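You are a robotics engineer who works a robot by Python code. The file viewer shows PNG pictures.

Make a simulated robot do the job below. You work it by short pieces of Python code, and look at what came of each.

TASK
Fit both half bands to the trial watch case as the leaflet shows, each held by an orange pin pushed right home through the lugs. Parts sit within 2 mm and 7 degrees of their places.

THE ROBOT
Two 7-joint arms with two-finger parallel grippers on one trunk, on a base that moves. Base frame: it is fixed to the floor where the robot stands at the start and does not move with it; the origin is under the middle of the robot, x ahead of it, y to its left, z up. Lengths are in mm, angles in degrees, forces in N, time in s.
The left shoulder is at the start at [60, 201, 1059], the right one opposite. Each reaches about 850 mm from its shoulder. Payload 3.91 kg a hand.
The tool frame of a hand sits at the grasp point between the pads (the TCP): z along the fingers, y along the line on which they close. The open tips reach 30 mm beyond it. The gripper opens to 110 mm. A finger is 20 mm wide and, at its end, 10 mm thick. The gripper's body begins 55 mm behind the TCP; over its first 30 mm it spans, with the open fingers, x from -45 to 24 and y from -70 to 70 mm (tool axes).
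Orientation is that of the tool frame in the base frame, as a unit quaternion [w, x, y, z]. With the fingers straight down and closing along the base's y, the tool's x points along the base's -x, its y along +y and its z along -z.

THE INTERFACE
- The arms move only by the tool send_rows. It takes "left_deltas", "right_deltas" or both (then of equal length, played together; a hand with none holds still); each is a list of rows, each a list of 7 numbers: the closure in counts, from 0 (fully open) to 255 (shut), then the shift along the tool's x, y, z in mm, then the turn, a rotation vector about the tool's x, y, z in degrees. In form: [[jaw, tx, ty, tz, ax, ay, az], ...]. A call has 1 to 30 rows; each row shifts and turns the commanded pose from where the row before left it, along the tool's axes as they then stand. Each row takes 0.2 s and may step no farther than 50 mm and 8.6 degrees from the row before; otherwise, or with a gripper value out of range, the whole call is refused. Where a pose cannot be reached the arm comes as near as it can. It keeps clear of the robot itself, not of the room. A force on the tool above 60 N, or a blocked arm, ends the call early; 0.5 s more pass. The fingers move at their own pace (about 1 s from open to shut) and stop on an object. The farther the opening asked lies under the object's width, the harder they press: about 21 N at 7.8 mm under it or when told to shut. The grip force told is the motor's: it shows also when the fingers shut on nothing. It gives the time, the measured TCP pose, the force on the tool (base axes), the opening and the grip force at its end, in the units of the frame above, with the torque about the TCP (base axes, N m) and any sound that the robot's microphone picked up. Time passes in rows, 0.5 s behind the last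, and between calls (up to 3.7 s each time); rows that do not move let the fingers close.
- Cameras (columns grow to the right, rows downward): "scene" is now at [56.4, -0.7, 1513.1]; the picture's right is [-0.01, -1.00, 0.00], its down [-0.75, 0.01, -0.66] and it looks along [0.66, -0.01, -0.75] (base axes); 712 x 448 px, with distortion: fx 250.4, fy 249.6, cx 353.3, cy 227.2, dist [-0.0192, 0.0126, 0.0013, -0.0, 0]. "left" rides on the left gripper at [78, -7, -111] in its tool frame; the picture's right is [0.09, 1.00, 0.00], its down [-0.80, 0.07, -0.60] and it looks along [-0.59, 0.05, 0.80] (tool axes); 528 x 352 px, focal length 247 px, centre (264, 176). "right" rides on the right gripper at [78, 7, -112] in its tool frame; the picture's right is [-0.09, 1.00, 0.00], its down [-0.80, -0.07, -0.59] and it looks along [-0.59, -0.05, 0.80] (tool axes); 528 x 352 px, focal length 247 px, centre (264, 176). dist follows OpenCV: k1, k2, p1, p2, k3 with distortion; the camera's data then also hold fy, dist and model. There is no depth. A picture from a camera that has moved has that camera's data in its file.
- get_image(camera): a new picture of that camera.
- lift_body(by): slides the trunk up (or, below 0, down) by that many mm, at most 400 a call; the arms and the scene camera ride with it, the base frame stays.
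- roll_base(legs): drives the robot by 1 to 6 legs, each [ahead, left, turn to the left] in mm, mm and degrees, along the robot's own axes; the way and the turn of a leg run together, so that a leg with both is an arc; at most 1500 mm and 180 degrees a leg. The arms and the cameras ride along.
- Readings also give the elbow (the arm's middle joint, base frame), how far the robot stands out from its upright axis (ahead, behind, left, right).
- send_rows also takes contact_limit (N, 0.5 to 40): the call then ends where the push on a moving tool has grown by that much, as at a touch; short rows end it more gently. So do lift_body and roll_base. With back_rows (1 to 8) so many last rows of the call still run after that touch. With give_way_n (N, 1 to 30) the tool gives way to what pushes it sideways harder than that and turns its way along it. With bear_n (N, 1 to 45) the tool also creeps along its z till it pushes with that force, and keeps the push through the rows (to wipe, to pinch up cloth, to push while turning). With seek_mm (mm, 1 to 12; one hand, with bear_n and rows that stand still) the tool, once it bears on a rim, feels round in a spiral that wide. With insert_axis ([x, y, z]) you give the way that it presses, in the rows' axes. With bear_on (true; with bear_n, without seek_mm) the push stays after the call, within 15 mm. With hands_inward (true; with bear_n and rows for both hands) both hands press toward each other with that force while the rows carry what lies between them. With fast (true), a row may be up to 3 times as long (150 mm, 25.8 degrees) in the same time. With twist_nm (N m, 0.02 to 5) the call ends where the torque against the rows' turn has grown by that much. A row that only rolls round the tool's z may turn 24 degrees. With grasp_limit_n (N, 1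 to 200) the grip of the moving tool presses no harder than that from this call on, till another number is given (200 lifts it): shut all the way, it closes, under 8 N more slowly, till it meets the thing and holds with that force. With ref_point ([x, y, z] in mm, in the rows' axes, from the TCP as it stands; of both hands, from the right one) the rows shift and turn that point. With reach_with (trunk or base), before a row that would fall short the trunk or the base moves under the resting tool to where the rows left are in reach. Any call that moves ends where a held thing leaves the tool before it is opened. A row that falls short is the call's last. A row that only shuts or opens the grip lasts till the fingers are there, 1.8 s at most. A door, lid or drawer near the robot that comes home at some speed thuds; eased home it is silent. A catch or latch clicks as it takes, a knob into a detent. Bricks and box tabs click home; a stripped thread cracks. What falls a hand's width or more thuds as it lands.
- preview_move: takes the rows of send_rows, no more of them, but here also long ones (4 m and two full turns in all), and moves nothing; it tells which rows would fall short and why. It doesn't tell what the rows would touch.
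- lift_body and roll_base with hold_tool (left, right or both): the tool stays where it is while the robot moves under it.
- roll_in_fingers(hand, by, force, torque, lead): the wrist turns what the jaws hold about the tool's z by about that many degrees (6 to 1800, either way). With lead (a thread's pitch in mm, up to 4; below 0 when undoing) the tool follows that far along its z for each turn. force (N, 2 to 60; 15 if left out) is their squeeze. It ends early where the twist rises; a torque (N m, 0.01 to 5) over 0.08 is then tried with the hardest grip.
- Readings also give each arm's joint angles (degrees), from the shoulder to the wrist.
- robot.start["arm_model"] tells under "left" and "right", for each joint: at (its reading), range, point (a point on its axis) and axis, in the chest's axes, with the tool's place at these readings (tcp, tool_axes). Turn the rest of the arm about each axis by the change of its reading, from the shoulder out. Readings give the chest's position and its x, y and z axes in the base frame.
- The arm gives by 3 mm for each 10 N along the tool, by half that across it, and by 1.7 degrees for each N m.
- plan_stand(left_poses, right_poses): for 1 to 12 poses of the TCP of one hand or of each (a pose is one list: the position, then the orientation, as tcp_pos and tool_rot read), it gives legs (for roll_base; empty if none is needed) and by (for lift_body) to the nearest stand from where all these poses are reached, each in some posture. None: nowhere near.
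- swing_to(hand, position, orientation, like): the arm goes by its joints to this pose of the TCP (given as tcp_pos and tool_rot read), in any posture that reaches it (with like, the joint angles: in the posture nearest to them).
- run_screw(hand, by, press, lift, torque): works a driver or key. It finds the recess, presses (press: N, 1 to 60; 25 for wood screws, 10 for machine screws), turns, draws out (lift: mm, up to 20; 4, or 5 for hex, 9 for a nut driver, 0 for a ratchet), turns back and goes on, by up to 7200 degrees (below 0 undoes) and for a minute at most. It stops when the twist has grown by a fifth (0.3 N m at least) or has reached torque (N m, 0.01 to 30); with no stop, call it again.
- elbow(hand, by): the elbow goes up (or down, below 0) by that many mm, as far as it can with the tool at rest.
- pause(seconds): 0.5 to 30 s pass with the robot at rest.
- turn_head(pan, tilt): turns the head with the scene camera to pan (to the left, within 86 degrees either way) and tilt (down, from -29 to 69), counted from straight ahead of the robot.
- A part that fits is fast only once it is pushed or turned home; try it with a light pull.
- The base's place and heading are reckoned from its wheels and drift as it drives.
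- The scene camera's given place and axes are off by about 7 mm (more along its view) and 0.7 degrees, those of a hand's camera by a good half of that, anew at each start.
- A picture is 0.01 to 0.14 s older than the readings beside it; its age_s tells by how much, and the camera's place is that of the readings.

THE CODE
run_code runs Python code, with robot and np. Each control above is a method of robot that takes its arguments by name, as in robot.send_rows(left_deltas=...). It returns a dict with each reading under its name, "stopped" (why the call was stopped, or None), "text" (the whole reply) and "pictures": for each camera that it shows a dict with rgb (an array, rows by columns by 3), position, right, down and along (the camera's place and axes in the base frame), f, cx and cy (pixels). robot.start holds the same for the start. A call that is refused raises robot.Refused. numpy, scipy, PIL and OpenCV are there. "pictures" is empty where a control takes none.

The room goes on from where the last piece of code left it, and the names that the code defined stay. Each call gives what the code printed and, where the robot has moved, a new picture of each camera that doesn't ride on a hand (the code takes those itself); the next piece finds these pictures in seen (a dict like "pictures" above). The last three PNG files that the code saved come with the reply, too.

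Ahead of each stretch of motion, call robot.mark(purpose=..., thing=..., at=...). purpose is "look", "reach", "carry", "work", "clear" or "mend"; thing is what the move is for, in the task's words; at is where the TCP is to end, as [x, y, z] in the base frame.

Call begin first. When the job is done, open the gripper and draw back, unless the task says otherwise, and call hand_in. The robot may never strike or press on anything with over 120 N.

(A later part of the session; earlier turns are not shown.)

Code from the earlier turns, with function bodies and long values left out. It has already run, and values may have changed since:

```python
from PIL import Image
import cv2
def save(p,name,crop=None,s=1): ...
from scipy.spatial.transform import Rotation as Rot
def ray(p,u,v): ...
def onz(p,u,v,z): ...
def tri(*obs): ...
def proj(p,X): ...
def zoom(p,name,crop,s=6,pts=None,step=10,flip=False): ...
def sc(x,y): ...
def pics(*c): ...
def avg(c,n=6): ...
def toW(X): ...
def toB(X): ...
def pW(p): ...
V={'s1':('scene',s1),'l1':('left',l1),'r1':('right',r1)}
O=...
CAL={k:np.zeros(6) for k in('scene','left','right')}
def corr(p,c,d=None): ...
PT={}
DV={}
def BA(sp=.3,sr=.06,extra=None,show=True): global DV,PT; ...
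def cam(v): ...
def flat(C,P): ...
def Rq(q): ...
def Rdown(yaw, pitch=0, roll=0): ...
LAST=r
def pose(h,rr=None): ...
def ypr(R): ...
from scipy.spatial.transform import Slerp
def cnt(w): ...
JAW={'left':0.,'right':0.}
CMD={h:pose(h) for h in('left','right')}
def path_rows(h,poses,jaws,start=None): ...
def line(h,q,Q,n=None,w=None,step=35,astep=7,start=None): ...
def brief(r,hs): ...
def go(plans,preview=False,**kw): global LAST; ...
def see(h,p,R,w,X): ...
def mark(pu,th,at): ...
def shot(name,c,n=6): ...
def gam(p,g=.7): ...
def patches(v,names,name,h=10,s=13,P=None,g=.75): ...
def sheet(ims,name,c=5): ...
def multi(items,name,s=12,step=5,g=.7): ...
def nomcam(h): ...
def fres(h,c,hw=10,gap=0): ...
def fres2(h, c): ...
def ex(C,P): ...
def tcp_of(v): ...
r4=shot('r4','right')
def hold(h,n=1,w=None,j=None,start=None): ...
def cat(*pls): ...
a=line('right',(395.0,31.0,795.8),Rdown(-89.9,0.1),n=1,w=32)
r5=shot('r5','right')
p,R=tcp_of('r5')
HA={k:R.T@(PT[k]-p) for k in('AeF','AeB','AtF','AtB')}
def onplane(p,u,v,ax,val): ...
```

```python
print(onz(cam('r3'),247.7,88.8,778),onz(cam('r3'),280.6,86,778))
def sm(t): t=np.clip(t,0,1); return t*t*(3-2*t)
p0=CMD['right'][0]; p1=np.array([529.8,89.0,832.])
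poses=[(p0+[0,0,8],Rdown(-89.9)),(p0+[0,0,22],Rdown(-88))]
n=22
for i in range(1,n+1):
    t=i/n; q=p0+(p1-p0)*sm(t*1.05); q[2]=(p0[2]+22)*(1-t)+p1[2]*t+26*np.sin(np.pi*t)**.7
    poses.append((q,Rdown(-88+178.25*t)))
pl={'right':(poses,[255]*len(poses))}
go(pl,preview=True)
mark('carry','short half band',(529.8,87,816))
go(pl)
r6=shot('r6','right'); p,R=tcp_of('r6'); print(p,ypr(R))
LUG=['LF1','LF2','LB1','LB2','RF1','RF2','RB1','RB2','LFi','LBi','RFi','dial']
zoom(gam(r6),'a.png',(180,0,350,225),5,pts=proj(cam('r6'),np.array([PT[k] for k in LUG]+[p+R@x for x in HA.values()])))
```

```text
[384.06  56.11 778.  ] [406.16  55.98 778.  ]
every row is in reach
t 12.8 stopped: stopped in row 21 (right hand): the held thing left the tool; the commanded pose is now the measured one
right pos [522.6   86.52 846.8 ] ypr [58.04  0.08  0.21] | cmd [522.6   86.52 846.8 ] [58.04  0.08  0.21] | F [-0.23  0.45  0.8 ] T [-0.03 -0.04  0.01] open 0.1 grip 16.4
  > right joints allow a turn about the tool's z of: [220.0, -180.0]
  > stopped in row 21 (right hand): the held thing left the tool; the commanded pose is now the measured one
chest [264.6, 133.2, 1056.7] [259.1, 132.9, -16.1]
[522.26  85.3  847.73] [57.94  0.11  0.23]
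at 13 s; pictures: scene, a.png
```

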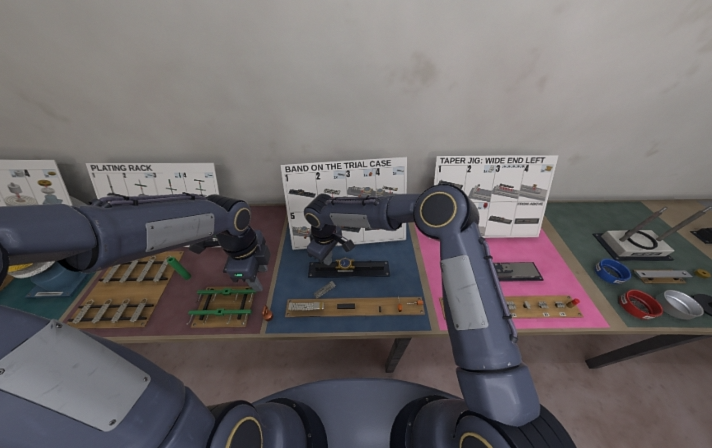

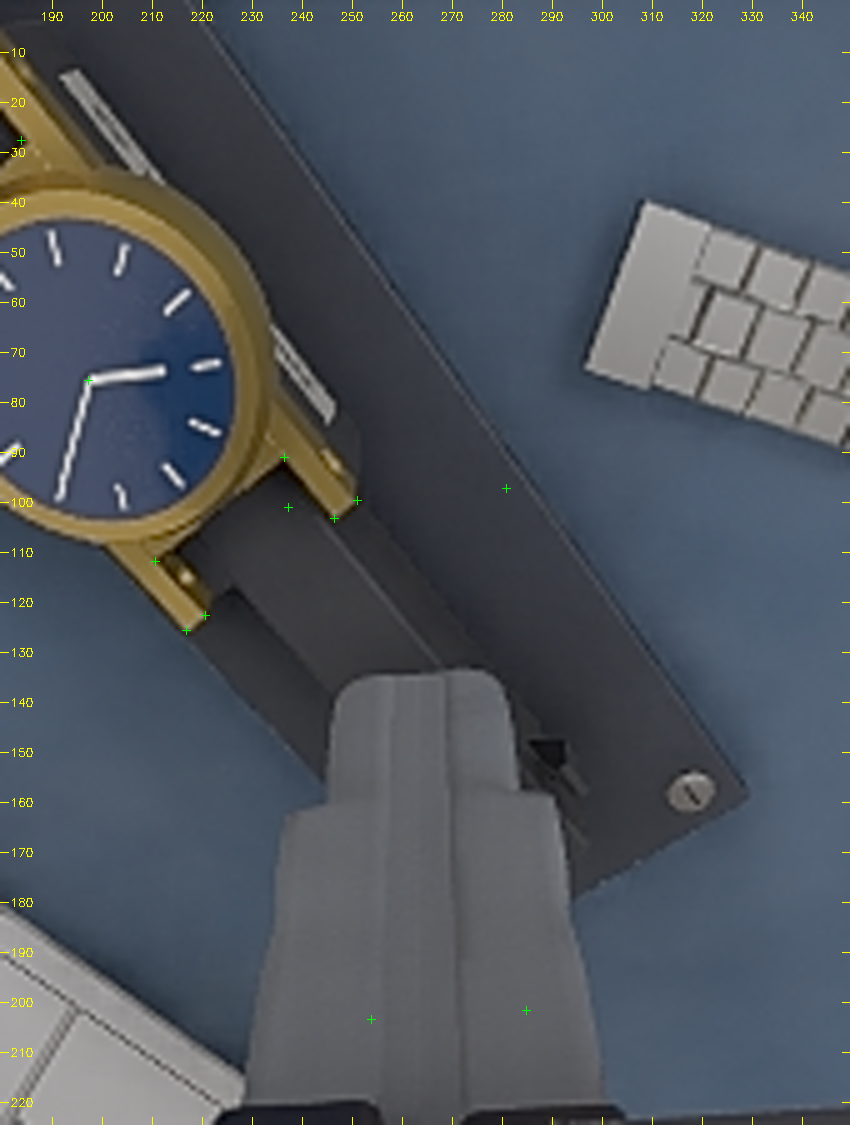

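```python
print(LAST['text'])
s6=shot('s6','scene'); l6=shot('l6','left')
save(r6,'a.png',s=2.5); zoom(gam(r6),'b.png',(285,25,435,135),9,step=5); save(l6,'c.png',s=2.5)
```

```text
time_s: 12.8
left_tcp_pos: [706.1, 254.5, 965.8]
left_tool_rot: [0.001, 0.8, 0.6, -0.004]
left_contact_force: [-0.9, 0.3, -0.2]
left_torque: [-0.01, 0.01, 0.0]
left_opening: 44.2
left_gripper_force: 0.1
left_joint angles: [4.8, 16.2, 6.3, 114.8, -27.3, 52.9, -71.5]
left_elbow: [501.0, 400.0, 1358.7]
right_tcp_pos: [785.3, 71.1, 846.8]
right_tool_rot: [0.0, -0.358, 0.934, 0.002]
right_contact_force: [-0.1, 0.5, 0.8]
right_torque: [-0.04, -0.03, 0.01]
right_opening: 0.1
right_gripper_force: 16.4
right_joint angles: [-15.1, 72.1, 28.6, 68.0, -50.8, 65.0, 0.6]
right_elbow: [574.6, -120.0, 1184.0]
right joints allow a turn about the tool's z of: [220.0, -180.0]
trunk travel left (down, up): [-502.0, 88.0]
robot x, y, heading: [259.1, 132.9, -16.1]
stands out: [580.0, 287.0, 389.0, 288.0]
chest position: [264.6, 133.2, 1056.7]
chest axes: [[0.9604, -0.2787, -0.0022], [0.2787, 0.9604, -0.0008], [0.0024, 0.0002, 1.0]]
head pan, tilt: [-0.4, 48.3]
stopped in row 21 (right hand): the held thing left the tool; the commanded pose is now the measured one
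at 13 s; pictures: a.png, b.png, c.png
```

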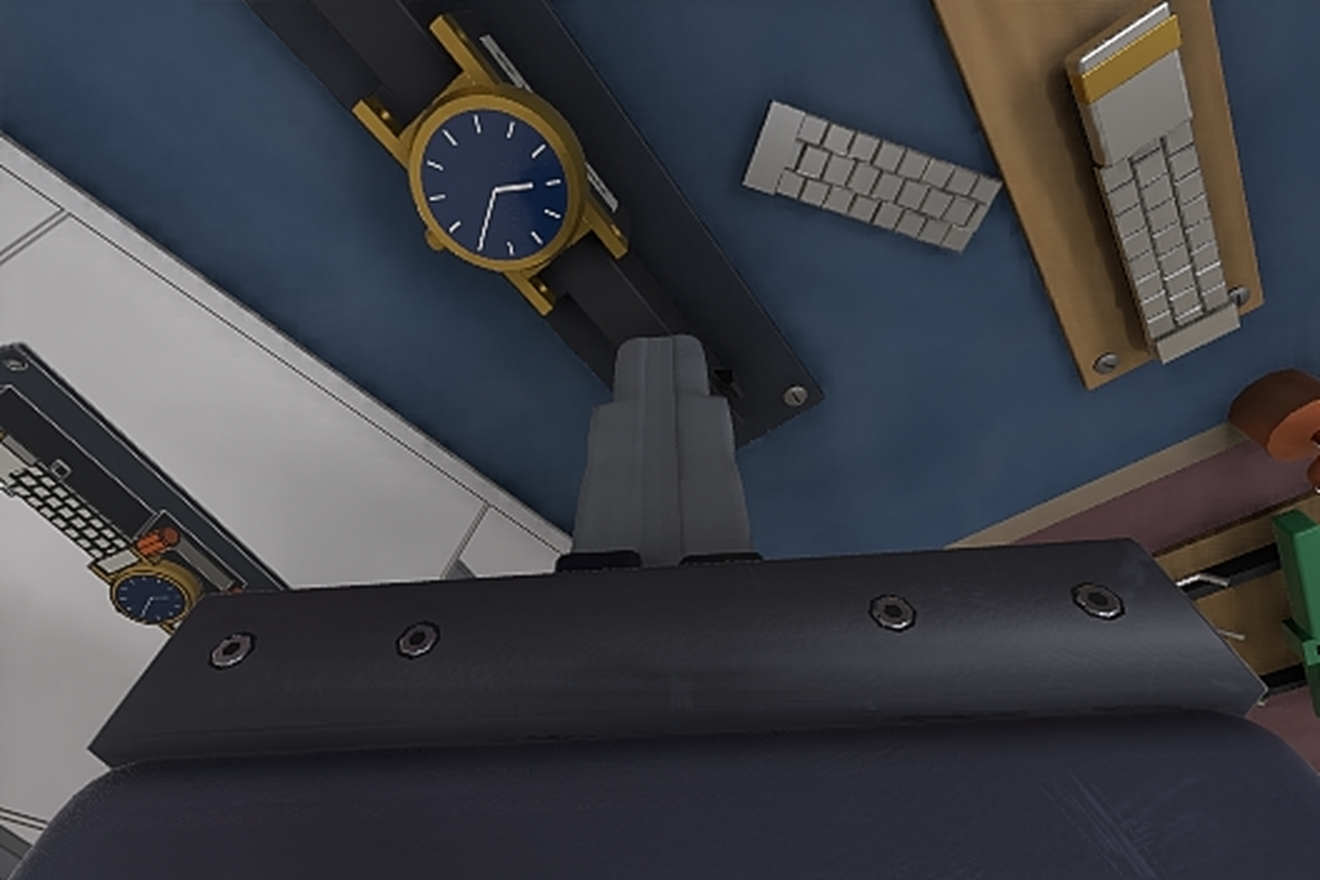

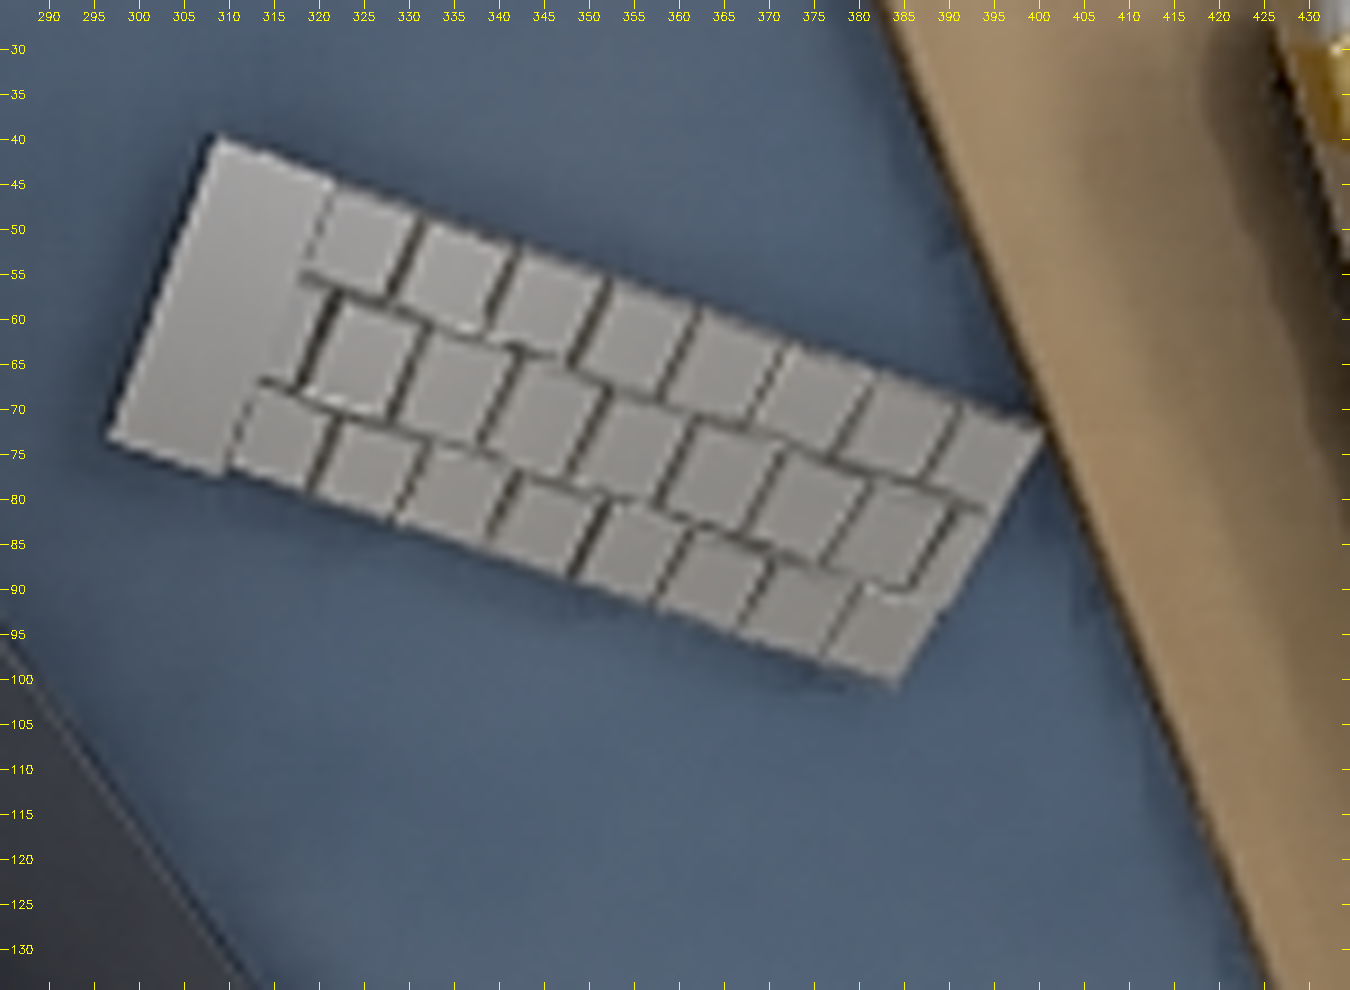

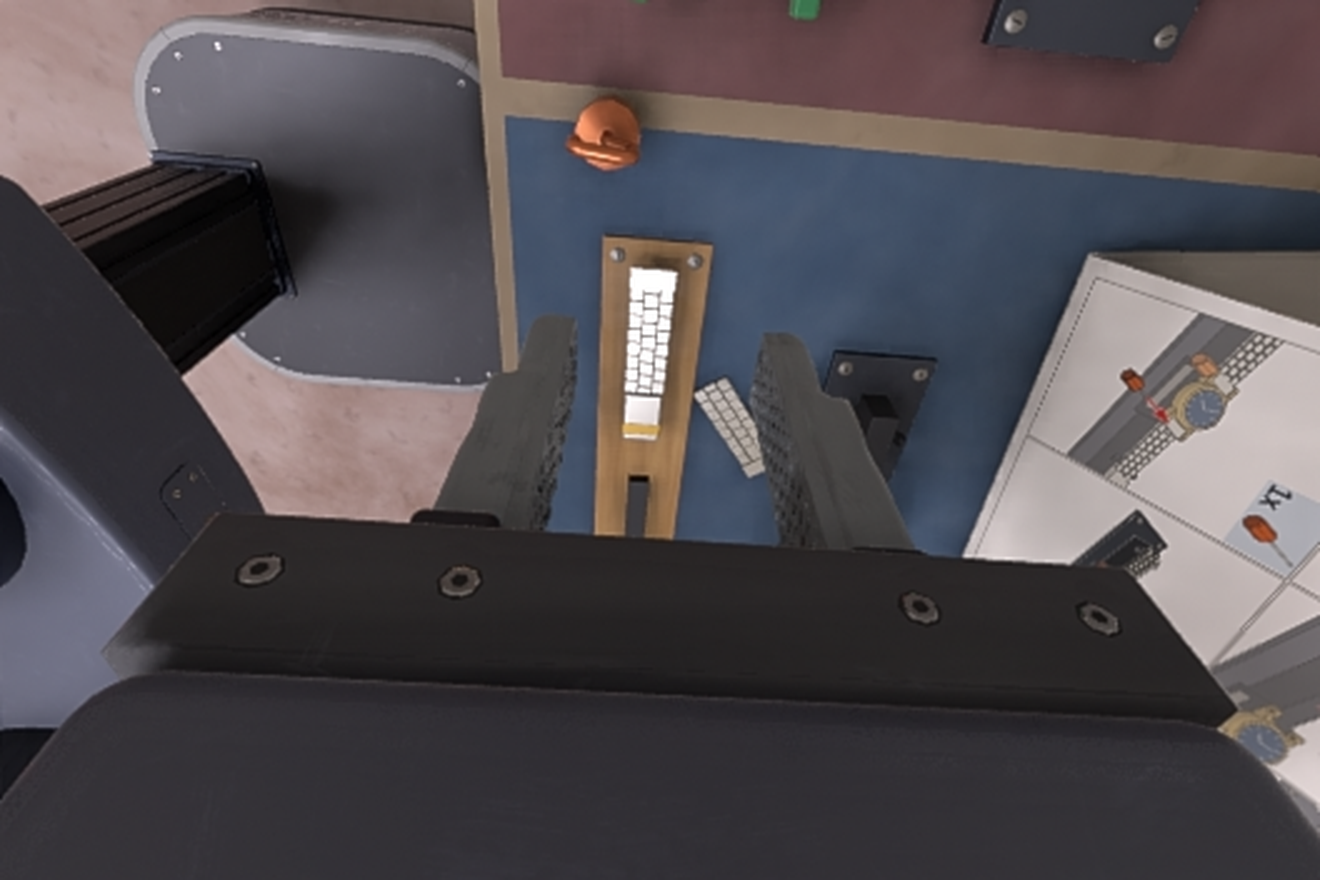

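```python
zoom(gam(r6),'a.png',(135,0,265,135),9,step=5)
zoom(gam(r6),'b.png',(415,0,515,165),8,step=5)
multi([(l6,(240,95,320,200)),(r6,(290,30,370,135))],'c.png',s=9)
c=cam('r6')
for z in (766,768,770):
    q=[onz(c,*uv,z+dz) for uv,dz in [((308.8,39.3),2),((296.3,73.4),2),((400.8,72),0),((383.8,100.8),0)]]
    print(z,np.array(q).tolist(),np.linalg.norm((q[0]+q[1]-q[2]-q[3])/2))
```

```text
766 [[466.3614878648971, 60.59003374879194, 768.0], [484.4645868059089, 73.69776147529699, 768.0], [424.11755097383286, 118.72443721004323, 766.0], [441.6664720888124, 131.75387908793948, 766.0]] 72.02150326317138
768 [[466.473391818875, 60.177655916319594, 770.0], [484.37991146870854, 73.14304846397874, 770.0], [424.68204677481395, 117.69199629561359, 768.0], [442.04245340172685, 130.58147295574446, 768.0]] 71.2527081316874
770 [[466.5852957728529, 59.765278083847235, 772.0], [484.29523613150815, 72.58833545266049, 772.0], [425.24654257579505, 116.65955538118396, 770.0], [442.4184347146413, 129.40906682354944, 770.0]] 70.48391966632838
at 13 s; pictures: a.png, b.png, c.png
```

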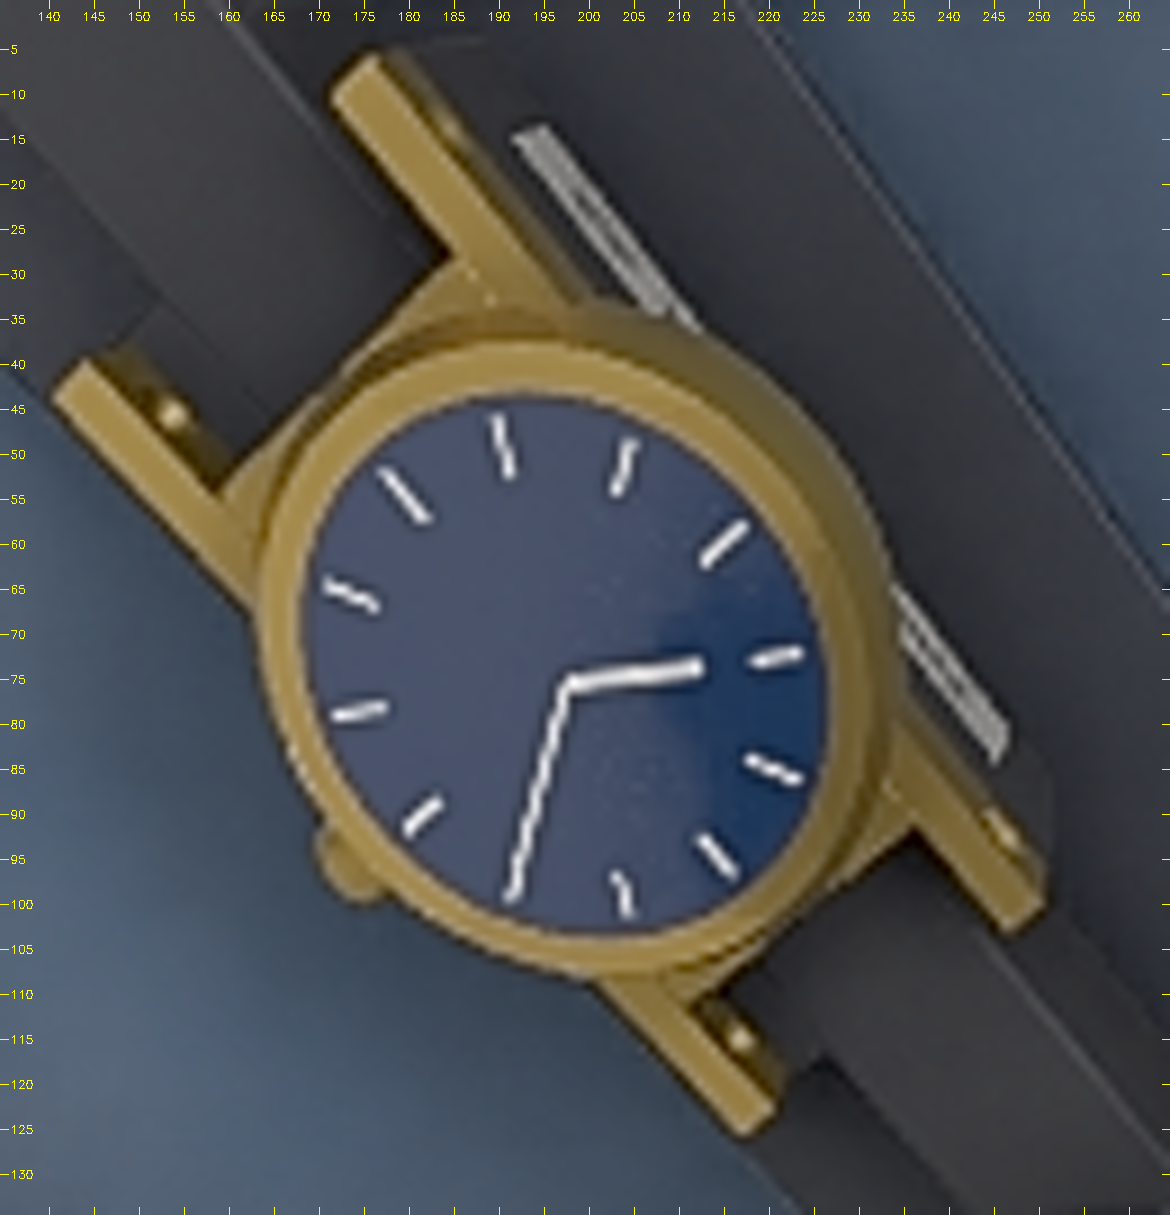

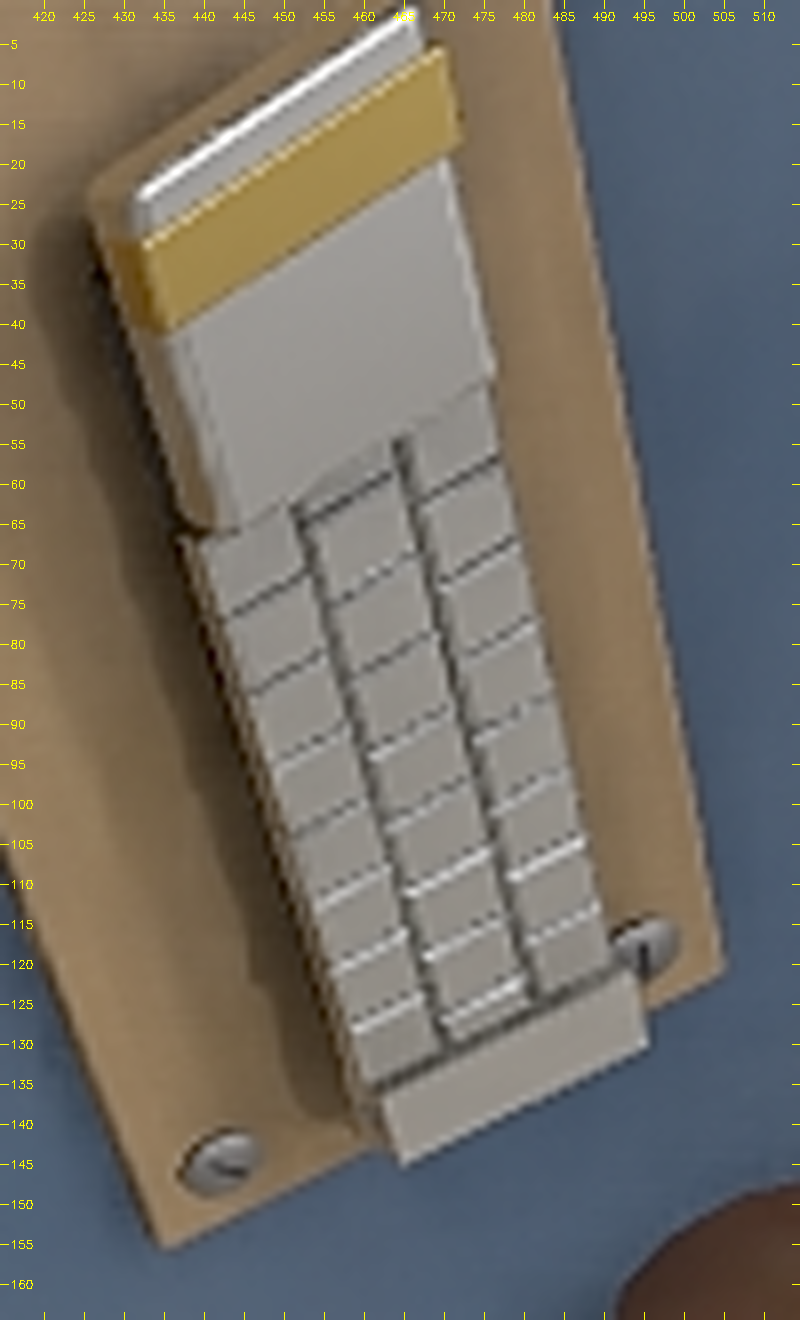

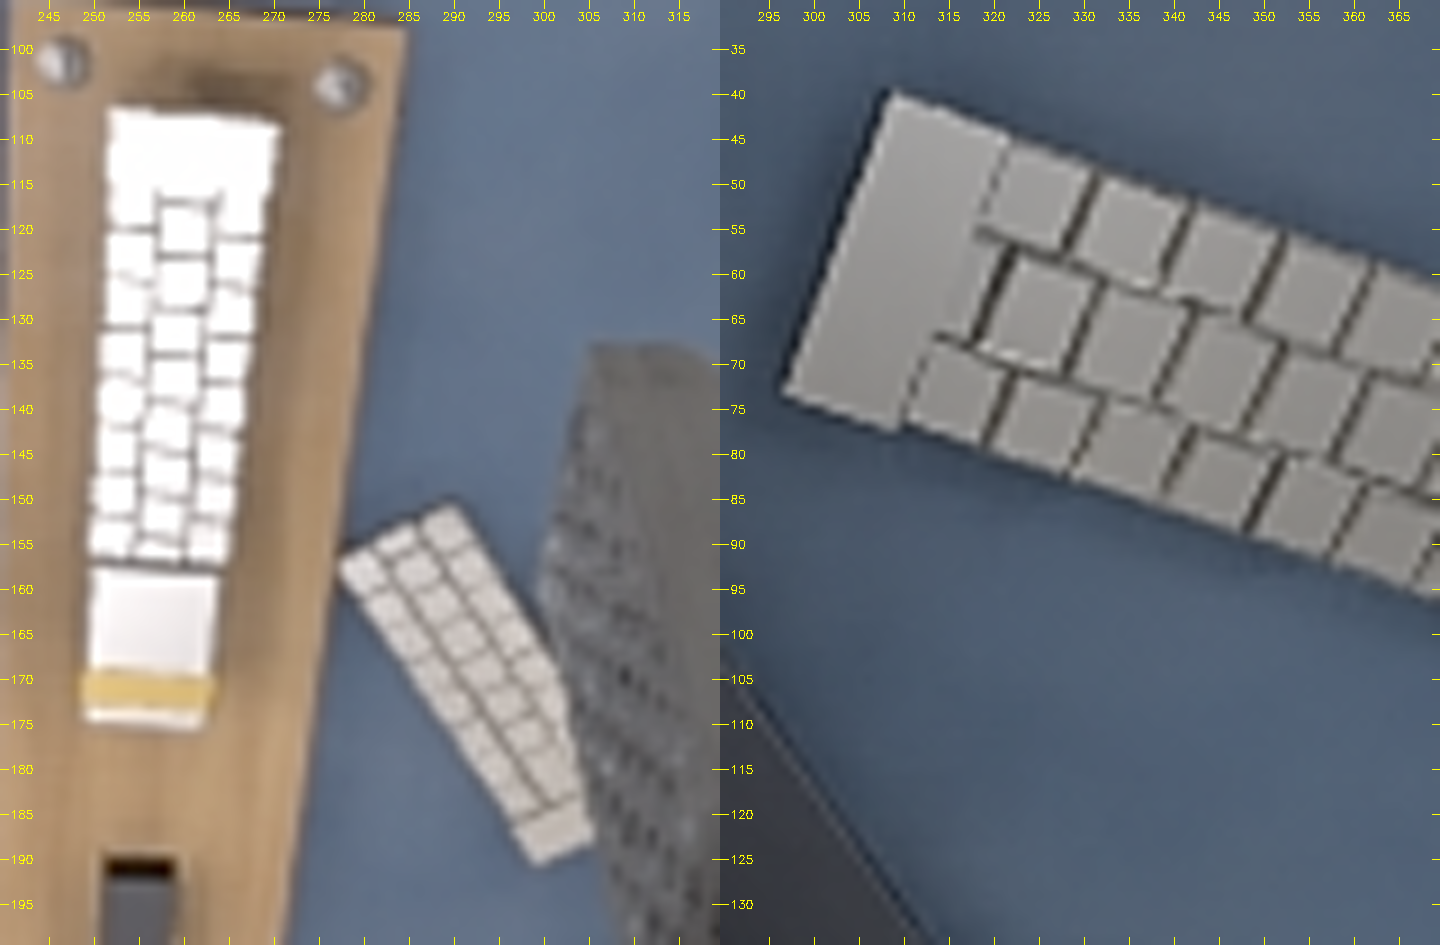

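```python
O['r6']=dict(RF1=(176.2,5.2),RF2=(171.2,10),RB2=(144.4,39.2),RB1=(140.1,43.6),RFi=(184.8,28),RBi=(159,54.8),LF1=(251,99.7),LF2=(246.7,103.6),LB2=(221,122.7),LB1=(217.2,126.1),LFi=(236.4,91.3),LBi=(210.7,111.7),dial=(197.7,75.7),laRb=(195.3,13.2),laRt=(191.3,14.8),laLb=(246.8,80.5),laLt=(245.3,84.8),hRB=(153.5,45.5),hLB=(216.8,115),fFL=(317.9,158),tBL=(442.3,144.8),tFL=(495,118),BeB=(464.7,145.4),BeF=(495.6,130.2),aeF=(308.8,39.3),aeB=(296.3,73.4),atF=(400.8,72),atB=(383.8,100.8))
O['l6']=dict(tFL=(246.5,101.5),tBL=(277.4,104.1),BeF=(251.5,106.4),BeB=(270.8,108.3),atF=(277,157),atB=(290,149.8),aeF=(299.3,190.9),fFL=(337.7,147),fBL=(367.7,149.2))
BA(sp=.6,sr=.1,extra=ex)
print('mat',tri((cam('l1'),527-(220+108/4.5),351-(125+228/4.5)),(cam('r1'),527-(40+135/5.5),351-(125+440/5.5)),(cam('l3'),1094/2.5-.5,252/2.5-.5)))
```

```text
scene [-2.08  3.2  16.8  -0.04 -0.1   0.53] +- [3.54 3.46 2.28 0.25 0.24 0.18]
left [-1.03 -0.98  3.93 -0.19 -0.11 -0.15] +- [0.35 0.42 0.64 0.14 0.11 0.09]
right [-0.93 -3.07  6.24  0.27  0.25  0.04] +- [0.31 0.28 0.5  0.1  0.1  0.08]
l1 [-0.9   0.49  0.84  0.07  0.09 -0.15] ({}, 0.19)
r1 [ 0.01  0.28 -0.11  0.03  0.01  0.08] ({}, 0.13)
s1 [ 0.02  0.05 -0.12  0.02  0.   -0.01] ({}, 0.22)
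r2 [ 0.55 -0.   -0.05 -0.05 -0.02  0.05] ({}, 0.15)
r3 [-0.61  0.15 -0.19  0.06  0.06  0.02] ({}, 0.16)
l2 [ 0.14 -0.31  0.17 -0.06 -0.04  0.01] ({}, 0.12)
l3 [ 0.05 -0.18  0.26 -0.05 -0.02 -0.  ] ({}, 0.13)
r4 [-0.19  0.25 -0.36  0.   -0.06 -0.08] ({}, 0.15)
r5 [ 0.6  -0.27 -0.66  0.02  0.05  0.05] ({}, 0.12)
r6 [ 0.02 -0.2   0.07 -0.03  0.    0.08] ({}, 0.14)
l6 [ 0.19 -0.22  0.2  -0.05 -0.05 -0.04] ({}, 0.21)
AeB [406.21  65.85 778.17] +- [0.31 0.37 0.88]
AeF [383.81  65.61 777.61] +- [0.32 0.37 0.85]
AtB [405.64  -7.45 775.48] +- [0.34 0.41 0.73]
AtF [384.12  -7.32 775.56] +- [0.34 0.41 0.72]
BeB [404.98 199.52 778.02] +- [0.38 0.43 0.84]
BeF [382.29 199.64 777.43] +- [0.39 0.43 0.86]
LB1 [544.42  61.72 796.66] +- [0.47 0.37 0.68]
LB2 [540.8   61.65 796.66] +- [0.46 0.36 0.68]
LBi [540.99  51.98 796.52] +- [0.54 0.36 0.8 ]
LF0 [516.34  61.33 787.55] +- [1.12 0.53 1.31]
LF1 [514.83  61.71 796.63] +- [0.41 0.35 0.68]
LF2 [518.57  61.84 796.65] +- [0.42 0.35 0.68]
LFi [518.73  51.92 796.74] +- [0.47 0.35 0.78]
RB1 [544.5   -0.57 796.64] +- [0.5  0.4  0.68]
RB2 [540.93  -0.44 796.66] +- [0.49 0.39 0.68]
RF0 [514.92  -0.1  788.93] +- [1.15 1.08 1.34]
RF1 [514.95  -0.4  796.66] +- [0.43 0.38 0.67]
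RF2 [518.68  -0.54 796.68] +- [0.44 0.38 0.67]
RFi [519.08   9.21 796.18] +- [0.45 0.37 0.69]
aeF [466.29  60.45 766.89] +- [0.39 0.41 1.18]
atB [440.82 133.39 762.38] +- [0.4  0.5  0.98]
atF [423.19 119.73 763.13] +- [0.41 0.48 0.99]
dial [529.77  30.63 801.07] +- [0.48 0.36 0.76]
fBL [551.29 146.28 765.82] +- [0.54 0.44 0.84]
fBR [ 551.34 -110.34  765.79] +- [0.89 0.76 0.86]
fFL [507.43 146.11 765.78] +- [0.43 0.43 0.83]
fFR [ 507.49 -110.35  765.8 ] +- [0.59 0.61 0.85]
hLB [541.11  56.99 791.98] +- [0.54 0.37 0.82]
hLF [515.08  57.08 792.47] +- [0.49 0.35 0.73]
hRB [541.18   3.94 791.72] +- [0.57 0.41 0.88]
hRF [515.12   4.12 792.33] +- [0.47 0.41 0.72]
laLb [515.35  55.77 768.97] +- [0.46 0.35 0.78]
laLt [515.74  55.6  779.14] +- [0.45 0.34 0.74]
laRb [515.51   5.29 768.32] +- [0.45 0.39 0.77]
laRt [515.42   5.53 779.46] +- [0.44 0.38 0.74]
p1t [ 422.97 -134.08  776.42] +- [0.53 0.69 1.12]
p2t [ 399.71 -160.59  767.18] +- [0.54 0.73 1.13]
tBL [414.64 200.67 764.5 ] +- [0.38 0.42 0.85]
tBR [ 414.71 -200.06  764.54] +- [0.72 0.79 0.88]
tFL [374.45 200.56 764.56] +- [0.4  0.44 0.86]
tFR [ 374.64 -199.86  764.52] +- [0.6  0.77 0.87]
mat (array([614.77, 221.69, 761.48]), [1.38, 0.51, 1.37])
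at 13 s; pictures: none, as the robot has not moved
```

```python
def curve(h,q,Q,n,w=None,lift=0,zp=1,xp=1,start=None):
    p,R=start or CMD[h]; q=np.asarray(q,float); sl=Slerp([0,1],Rot.from_matrix([R,Q])); out=[]
    for t in np.arange(1,n+1)/n:
        x=p+(q-p)*(1-(1-t)**xp); x[2]=p[2]+(q[2]-p[2])*t**zp+lift*np.sin(np.pi*t); out.append((x,sl(t).as_matrix()))
    return out,[JAW[h] if w is None else cnt(w)]*n
mark('mend','short half band',(459,89.7,790))
go({'right':curve('right',(459,89.7,800),Rdown(126.1),9,w=36,zp=2.5,xp=1.6)})
r7=shot('r7','right'); p,R=tcp_of('r7'); print(p,ypr(R))
save(gam(r7),'a.png',s=2.5)
multi([(r4,(225,70,295,210)),(r7,(225,80,295,220))],'b.png',s=8)
```

```text
t 15.2 stopped: None
right pos [459.39  87.74 799.1 ] ypr [125.89  -0.13   0.19] | cmd [459.   89.7 800. ] [126.1  -0.    0. ] | F [ 1.24  0.04 -0.3 ] T [0.02 0.03 0.02] open 36.1 grip 0.1
  > right joints allow a turn about the tool's z of: [300.0, -120.0]
chest [264.1, 133.9, 1057.2] [259.1, 132.9, -16.1]
[459.71  86.26 800.54] [125.85  -0.18   0.15]
at 15 s; pictures: scene, a.png, b.png
```

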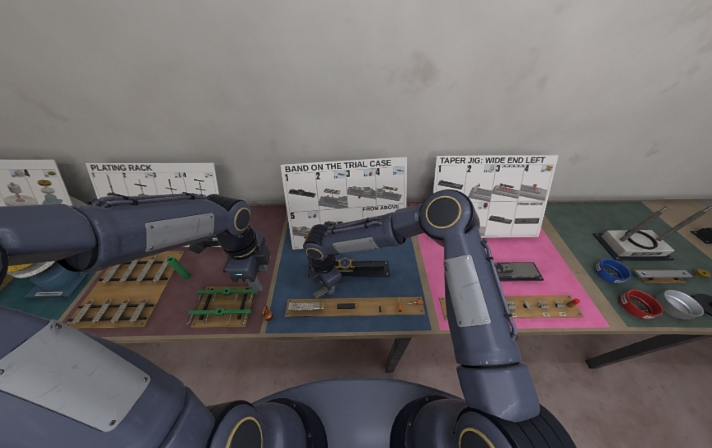

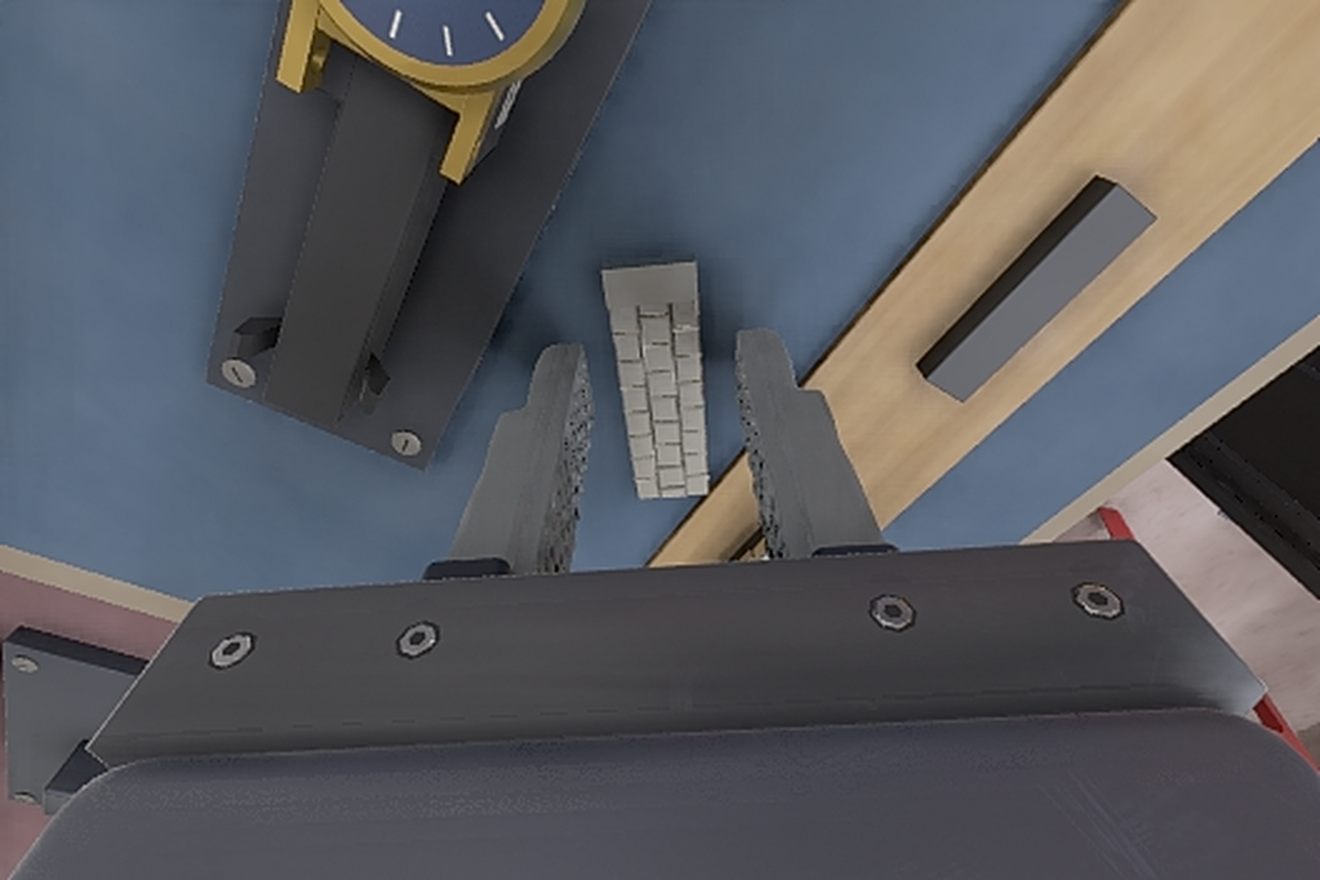

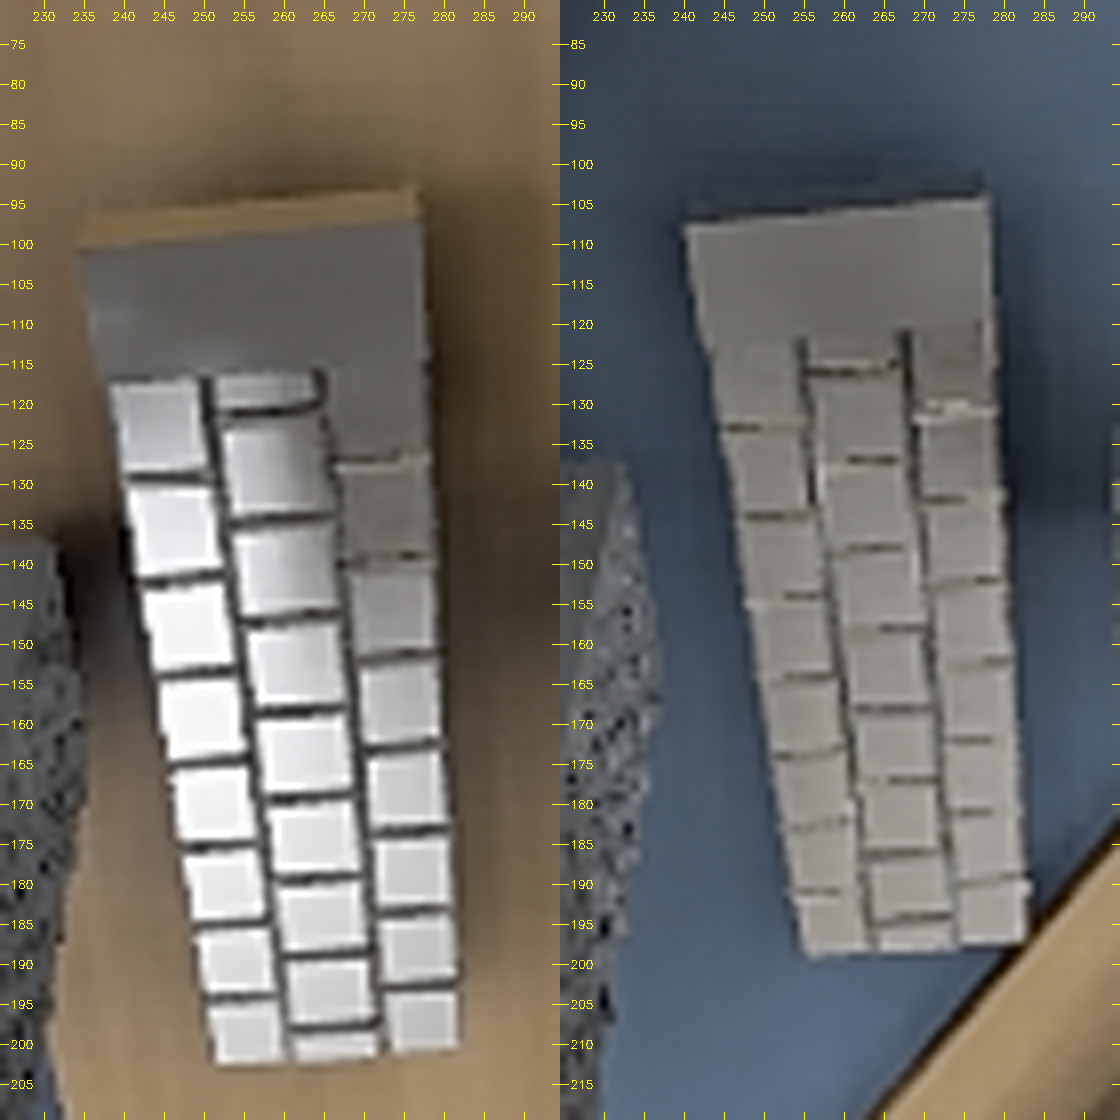

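```python
zoom(gam(r7,.55),'a.png',(80,0,220,100),10,step=5)
zoom(gam(r7,.5),'b.png',(75,100,190,195),11,step=5)
```

```text
at 15 s; pictures: a.png, b.png
```

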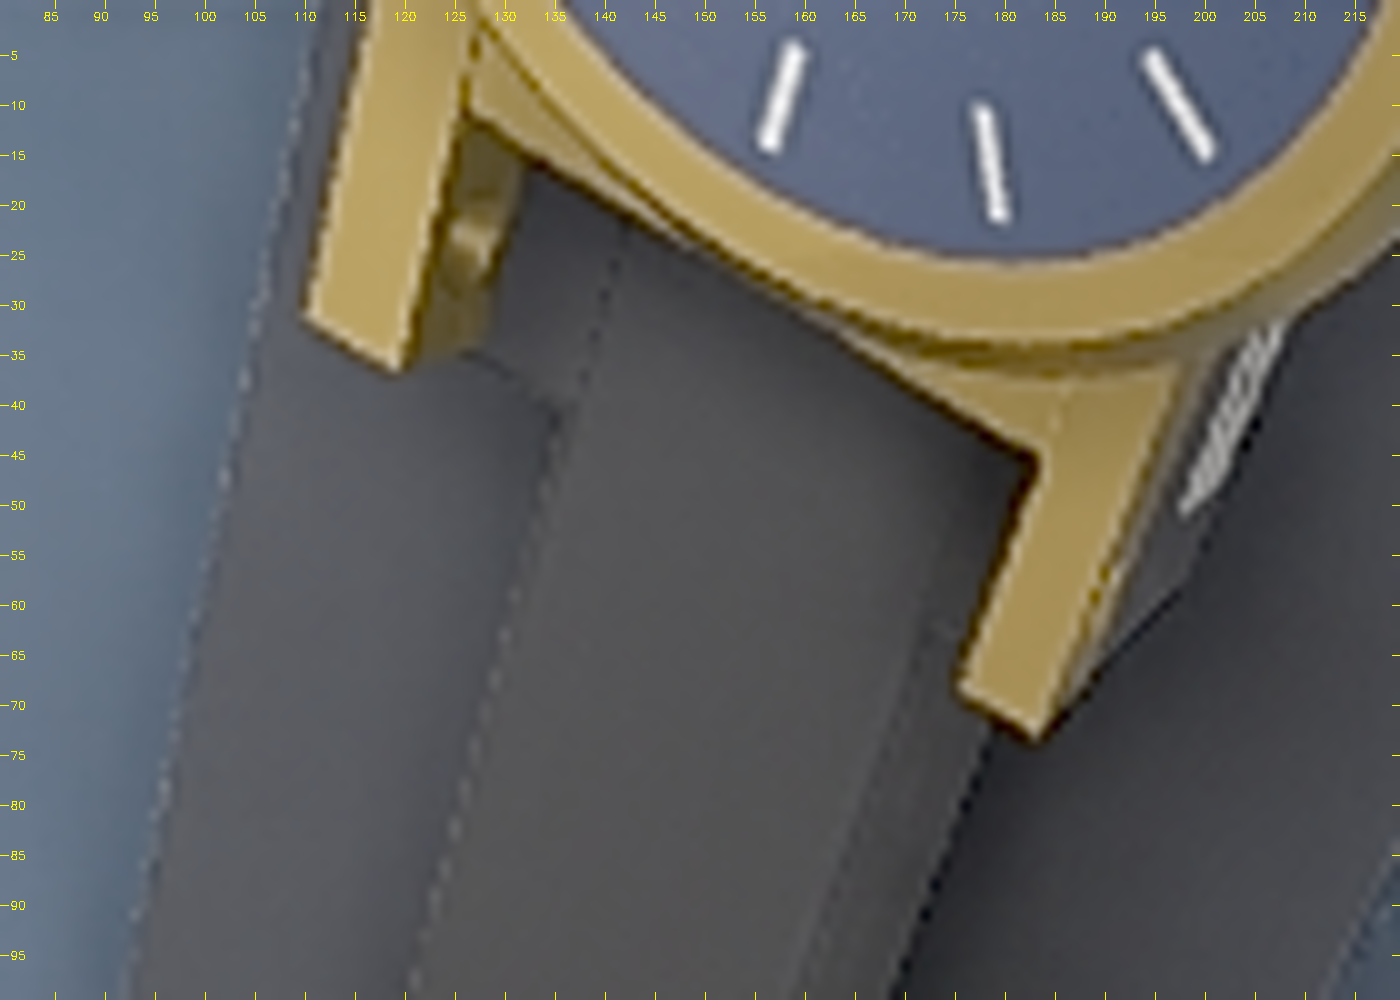

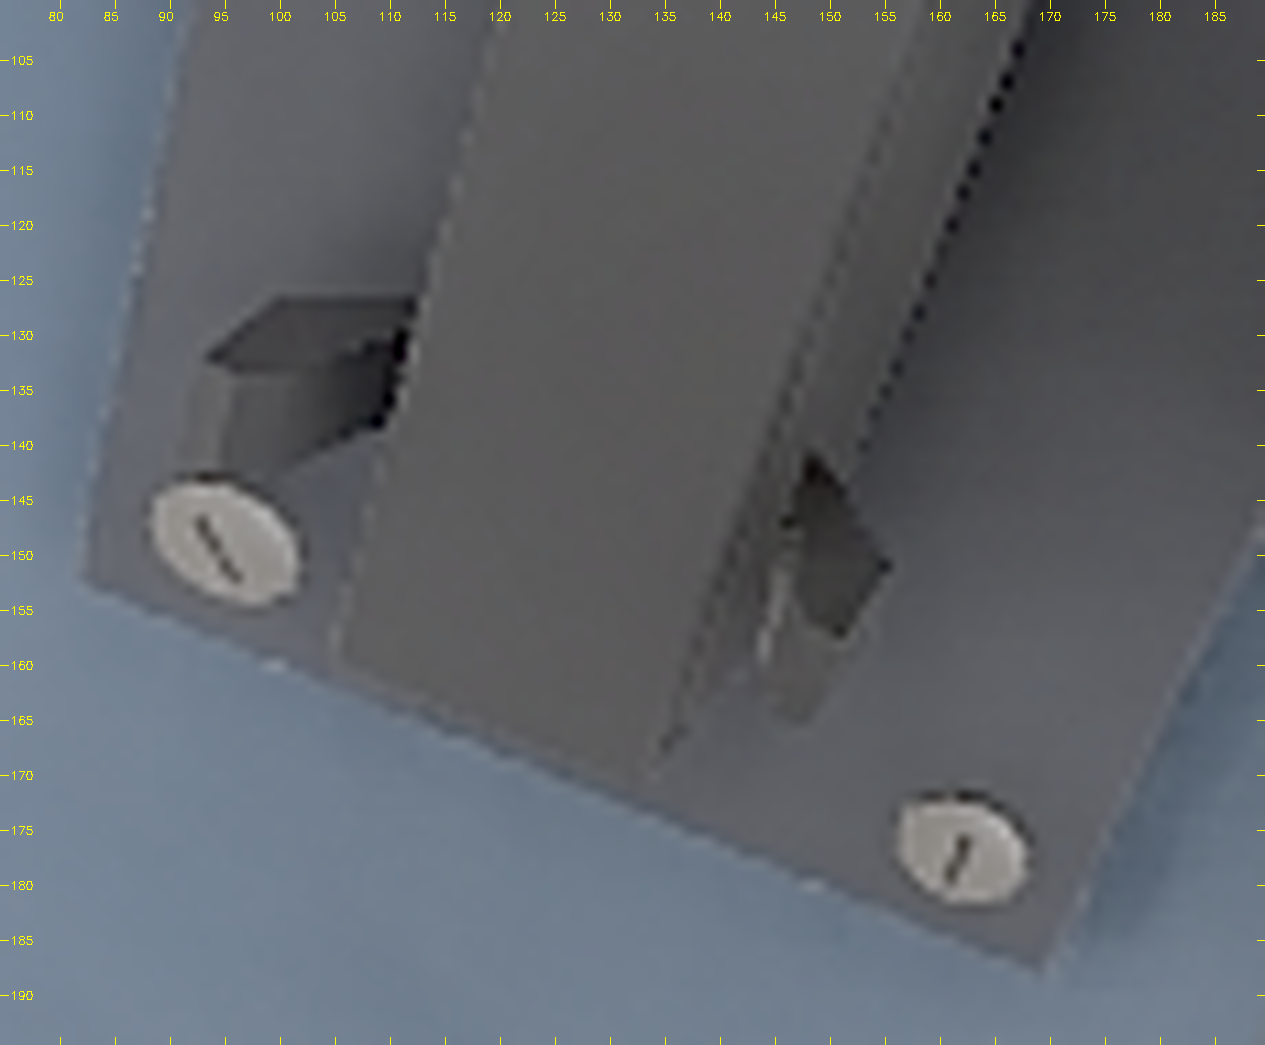

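```python
O['r7']=dict(aeB=(240,107.7),aeF=(278.3,104.1),atB=(255.2,199.2),atF=(283.2,197),fFL=(162,176.9),fBL=(95,148.8),LB1=(109.8,31.5),LB2=(119.6,37.1),LF2=(175.2,68.8),LF1=(183.4,73.7),LFi=(183.4,45),LBi=(126.3,11))
BA(sp=.7,sr=.1,extra=ex,show=False)
print(CAL,DV['r7']); 
for k in('aeB','aeF','atB','atF','AeB','AeF','AtB','AtF','LF1','hLF','fFL','tFL'): print(k,PT[k])
p,R=tcp_of('r7'); print(p,ypr(R))
def rect(v,o,ex_,ey,xr,yr,s=12,g=.7):
    xs=np.arange(xr[0],xr[1],1/s); ys=np.arange(yr[0],yr[1],1/s); X,Y=np.meshgrid(xs,ys)
    P=o+X[...,None]*ex_+Y[...,None]*ey; uv=proj(cam(v),P.reshape(-1,3)).reshape(*X.shape,2).astype(np.float32)
    a=cv2.remap(gam(V[v][1],g),uv[...,0],uv[...,1],cv2.INTER_CUBIC)
    for x in range(int(np.ceil(xr[0])),int(xr[1])):
        c=int((x-xr[0])*s); cv2.line(a,(c,0),(c,10 if x%5==0 else 4),(255,255,0),1)
        if x%5==0: cv2.putText(a,str(x),(c-8,22),0,.38,(255,255,0),1)
    for y in range(int(np.ceil(yr[0])),int(yr[1])):
        c=int((y-yr[0])*s); cv2.line(a,(0,c),(10 if y%5==0 else 4,c),(255,255,0),1)
        if y%5==0: cv2.putText(a,str(y),(12,c+4),0,.38,(255,255,0),1)
    cv2.putText(a,v,(a.shape[1]-40,a.shape[0]-8),0,.5,(0,255,0),1)
    return a
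def bandframe(e,t):
    E=(PT[e+'F']+PT[e+'B'])/2; T_=(PT[t+'F']+PT[t+'B'])/2; d=E-T_; d[2]=0; d/=np.linalg.norm(d); return T_,d,np.cross([0,0,1],d)
fa=bandframe('ae','at'); fA=bandframe('Ae','At')
Image.fromarray(np.vstack([rect(v,*fa,(-5,82),(-14,14)) for v in('r6','r7','l6')])).save('a.png')
Image.fromarray(np.vstack([rect(v,*fA,(-5,82),(-14,14)) for v in('r3','r4','r1')])).save('b.png')
```

```text
{'scene': array([-2.01,  3.27, 16.78, -0.04, -0.09,  0.55]), 'left': array([-1.11, -0.97,  3.97, -0.19, -0.09, -0.15]), 'right': array([-1.05, -2.95,  6.54,  0.33,  0.28,  0.06])} [ 0.12  1.02  0.22 -0.02 -0.01  0.09]
aeB [484.41  73.51 766.47]
aeF [466.39  60.32 766.38]
atB [440.63 133.12 762.42]
atF [423.21 119.67 763.02]
AeB [406.19  65.67 778.02]
AeF [383.82  65.45 777.47]
AtB [405.62  -7.61 775.19]
AtF [384.11  -7.48 775.26]
LF1 [514.86  61.55 796.4 ]
hLF [515.04  56.84 792.24]
fFL [507.66 146.03 765.41]
tFL [374.46 200.51 764.36]
[459.74  87.18 800.73] [125.95  -0.2    0.15]
at 15 s; pictures: a.png, b.png
```

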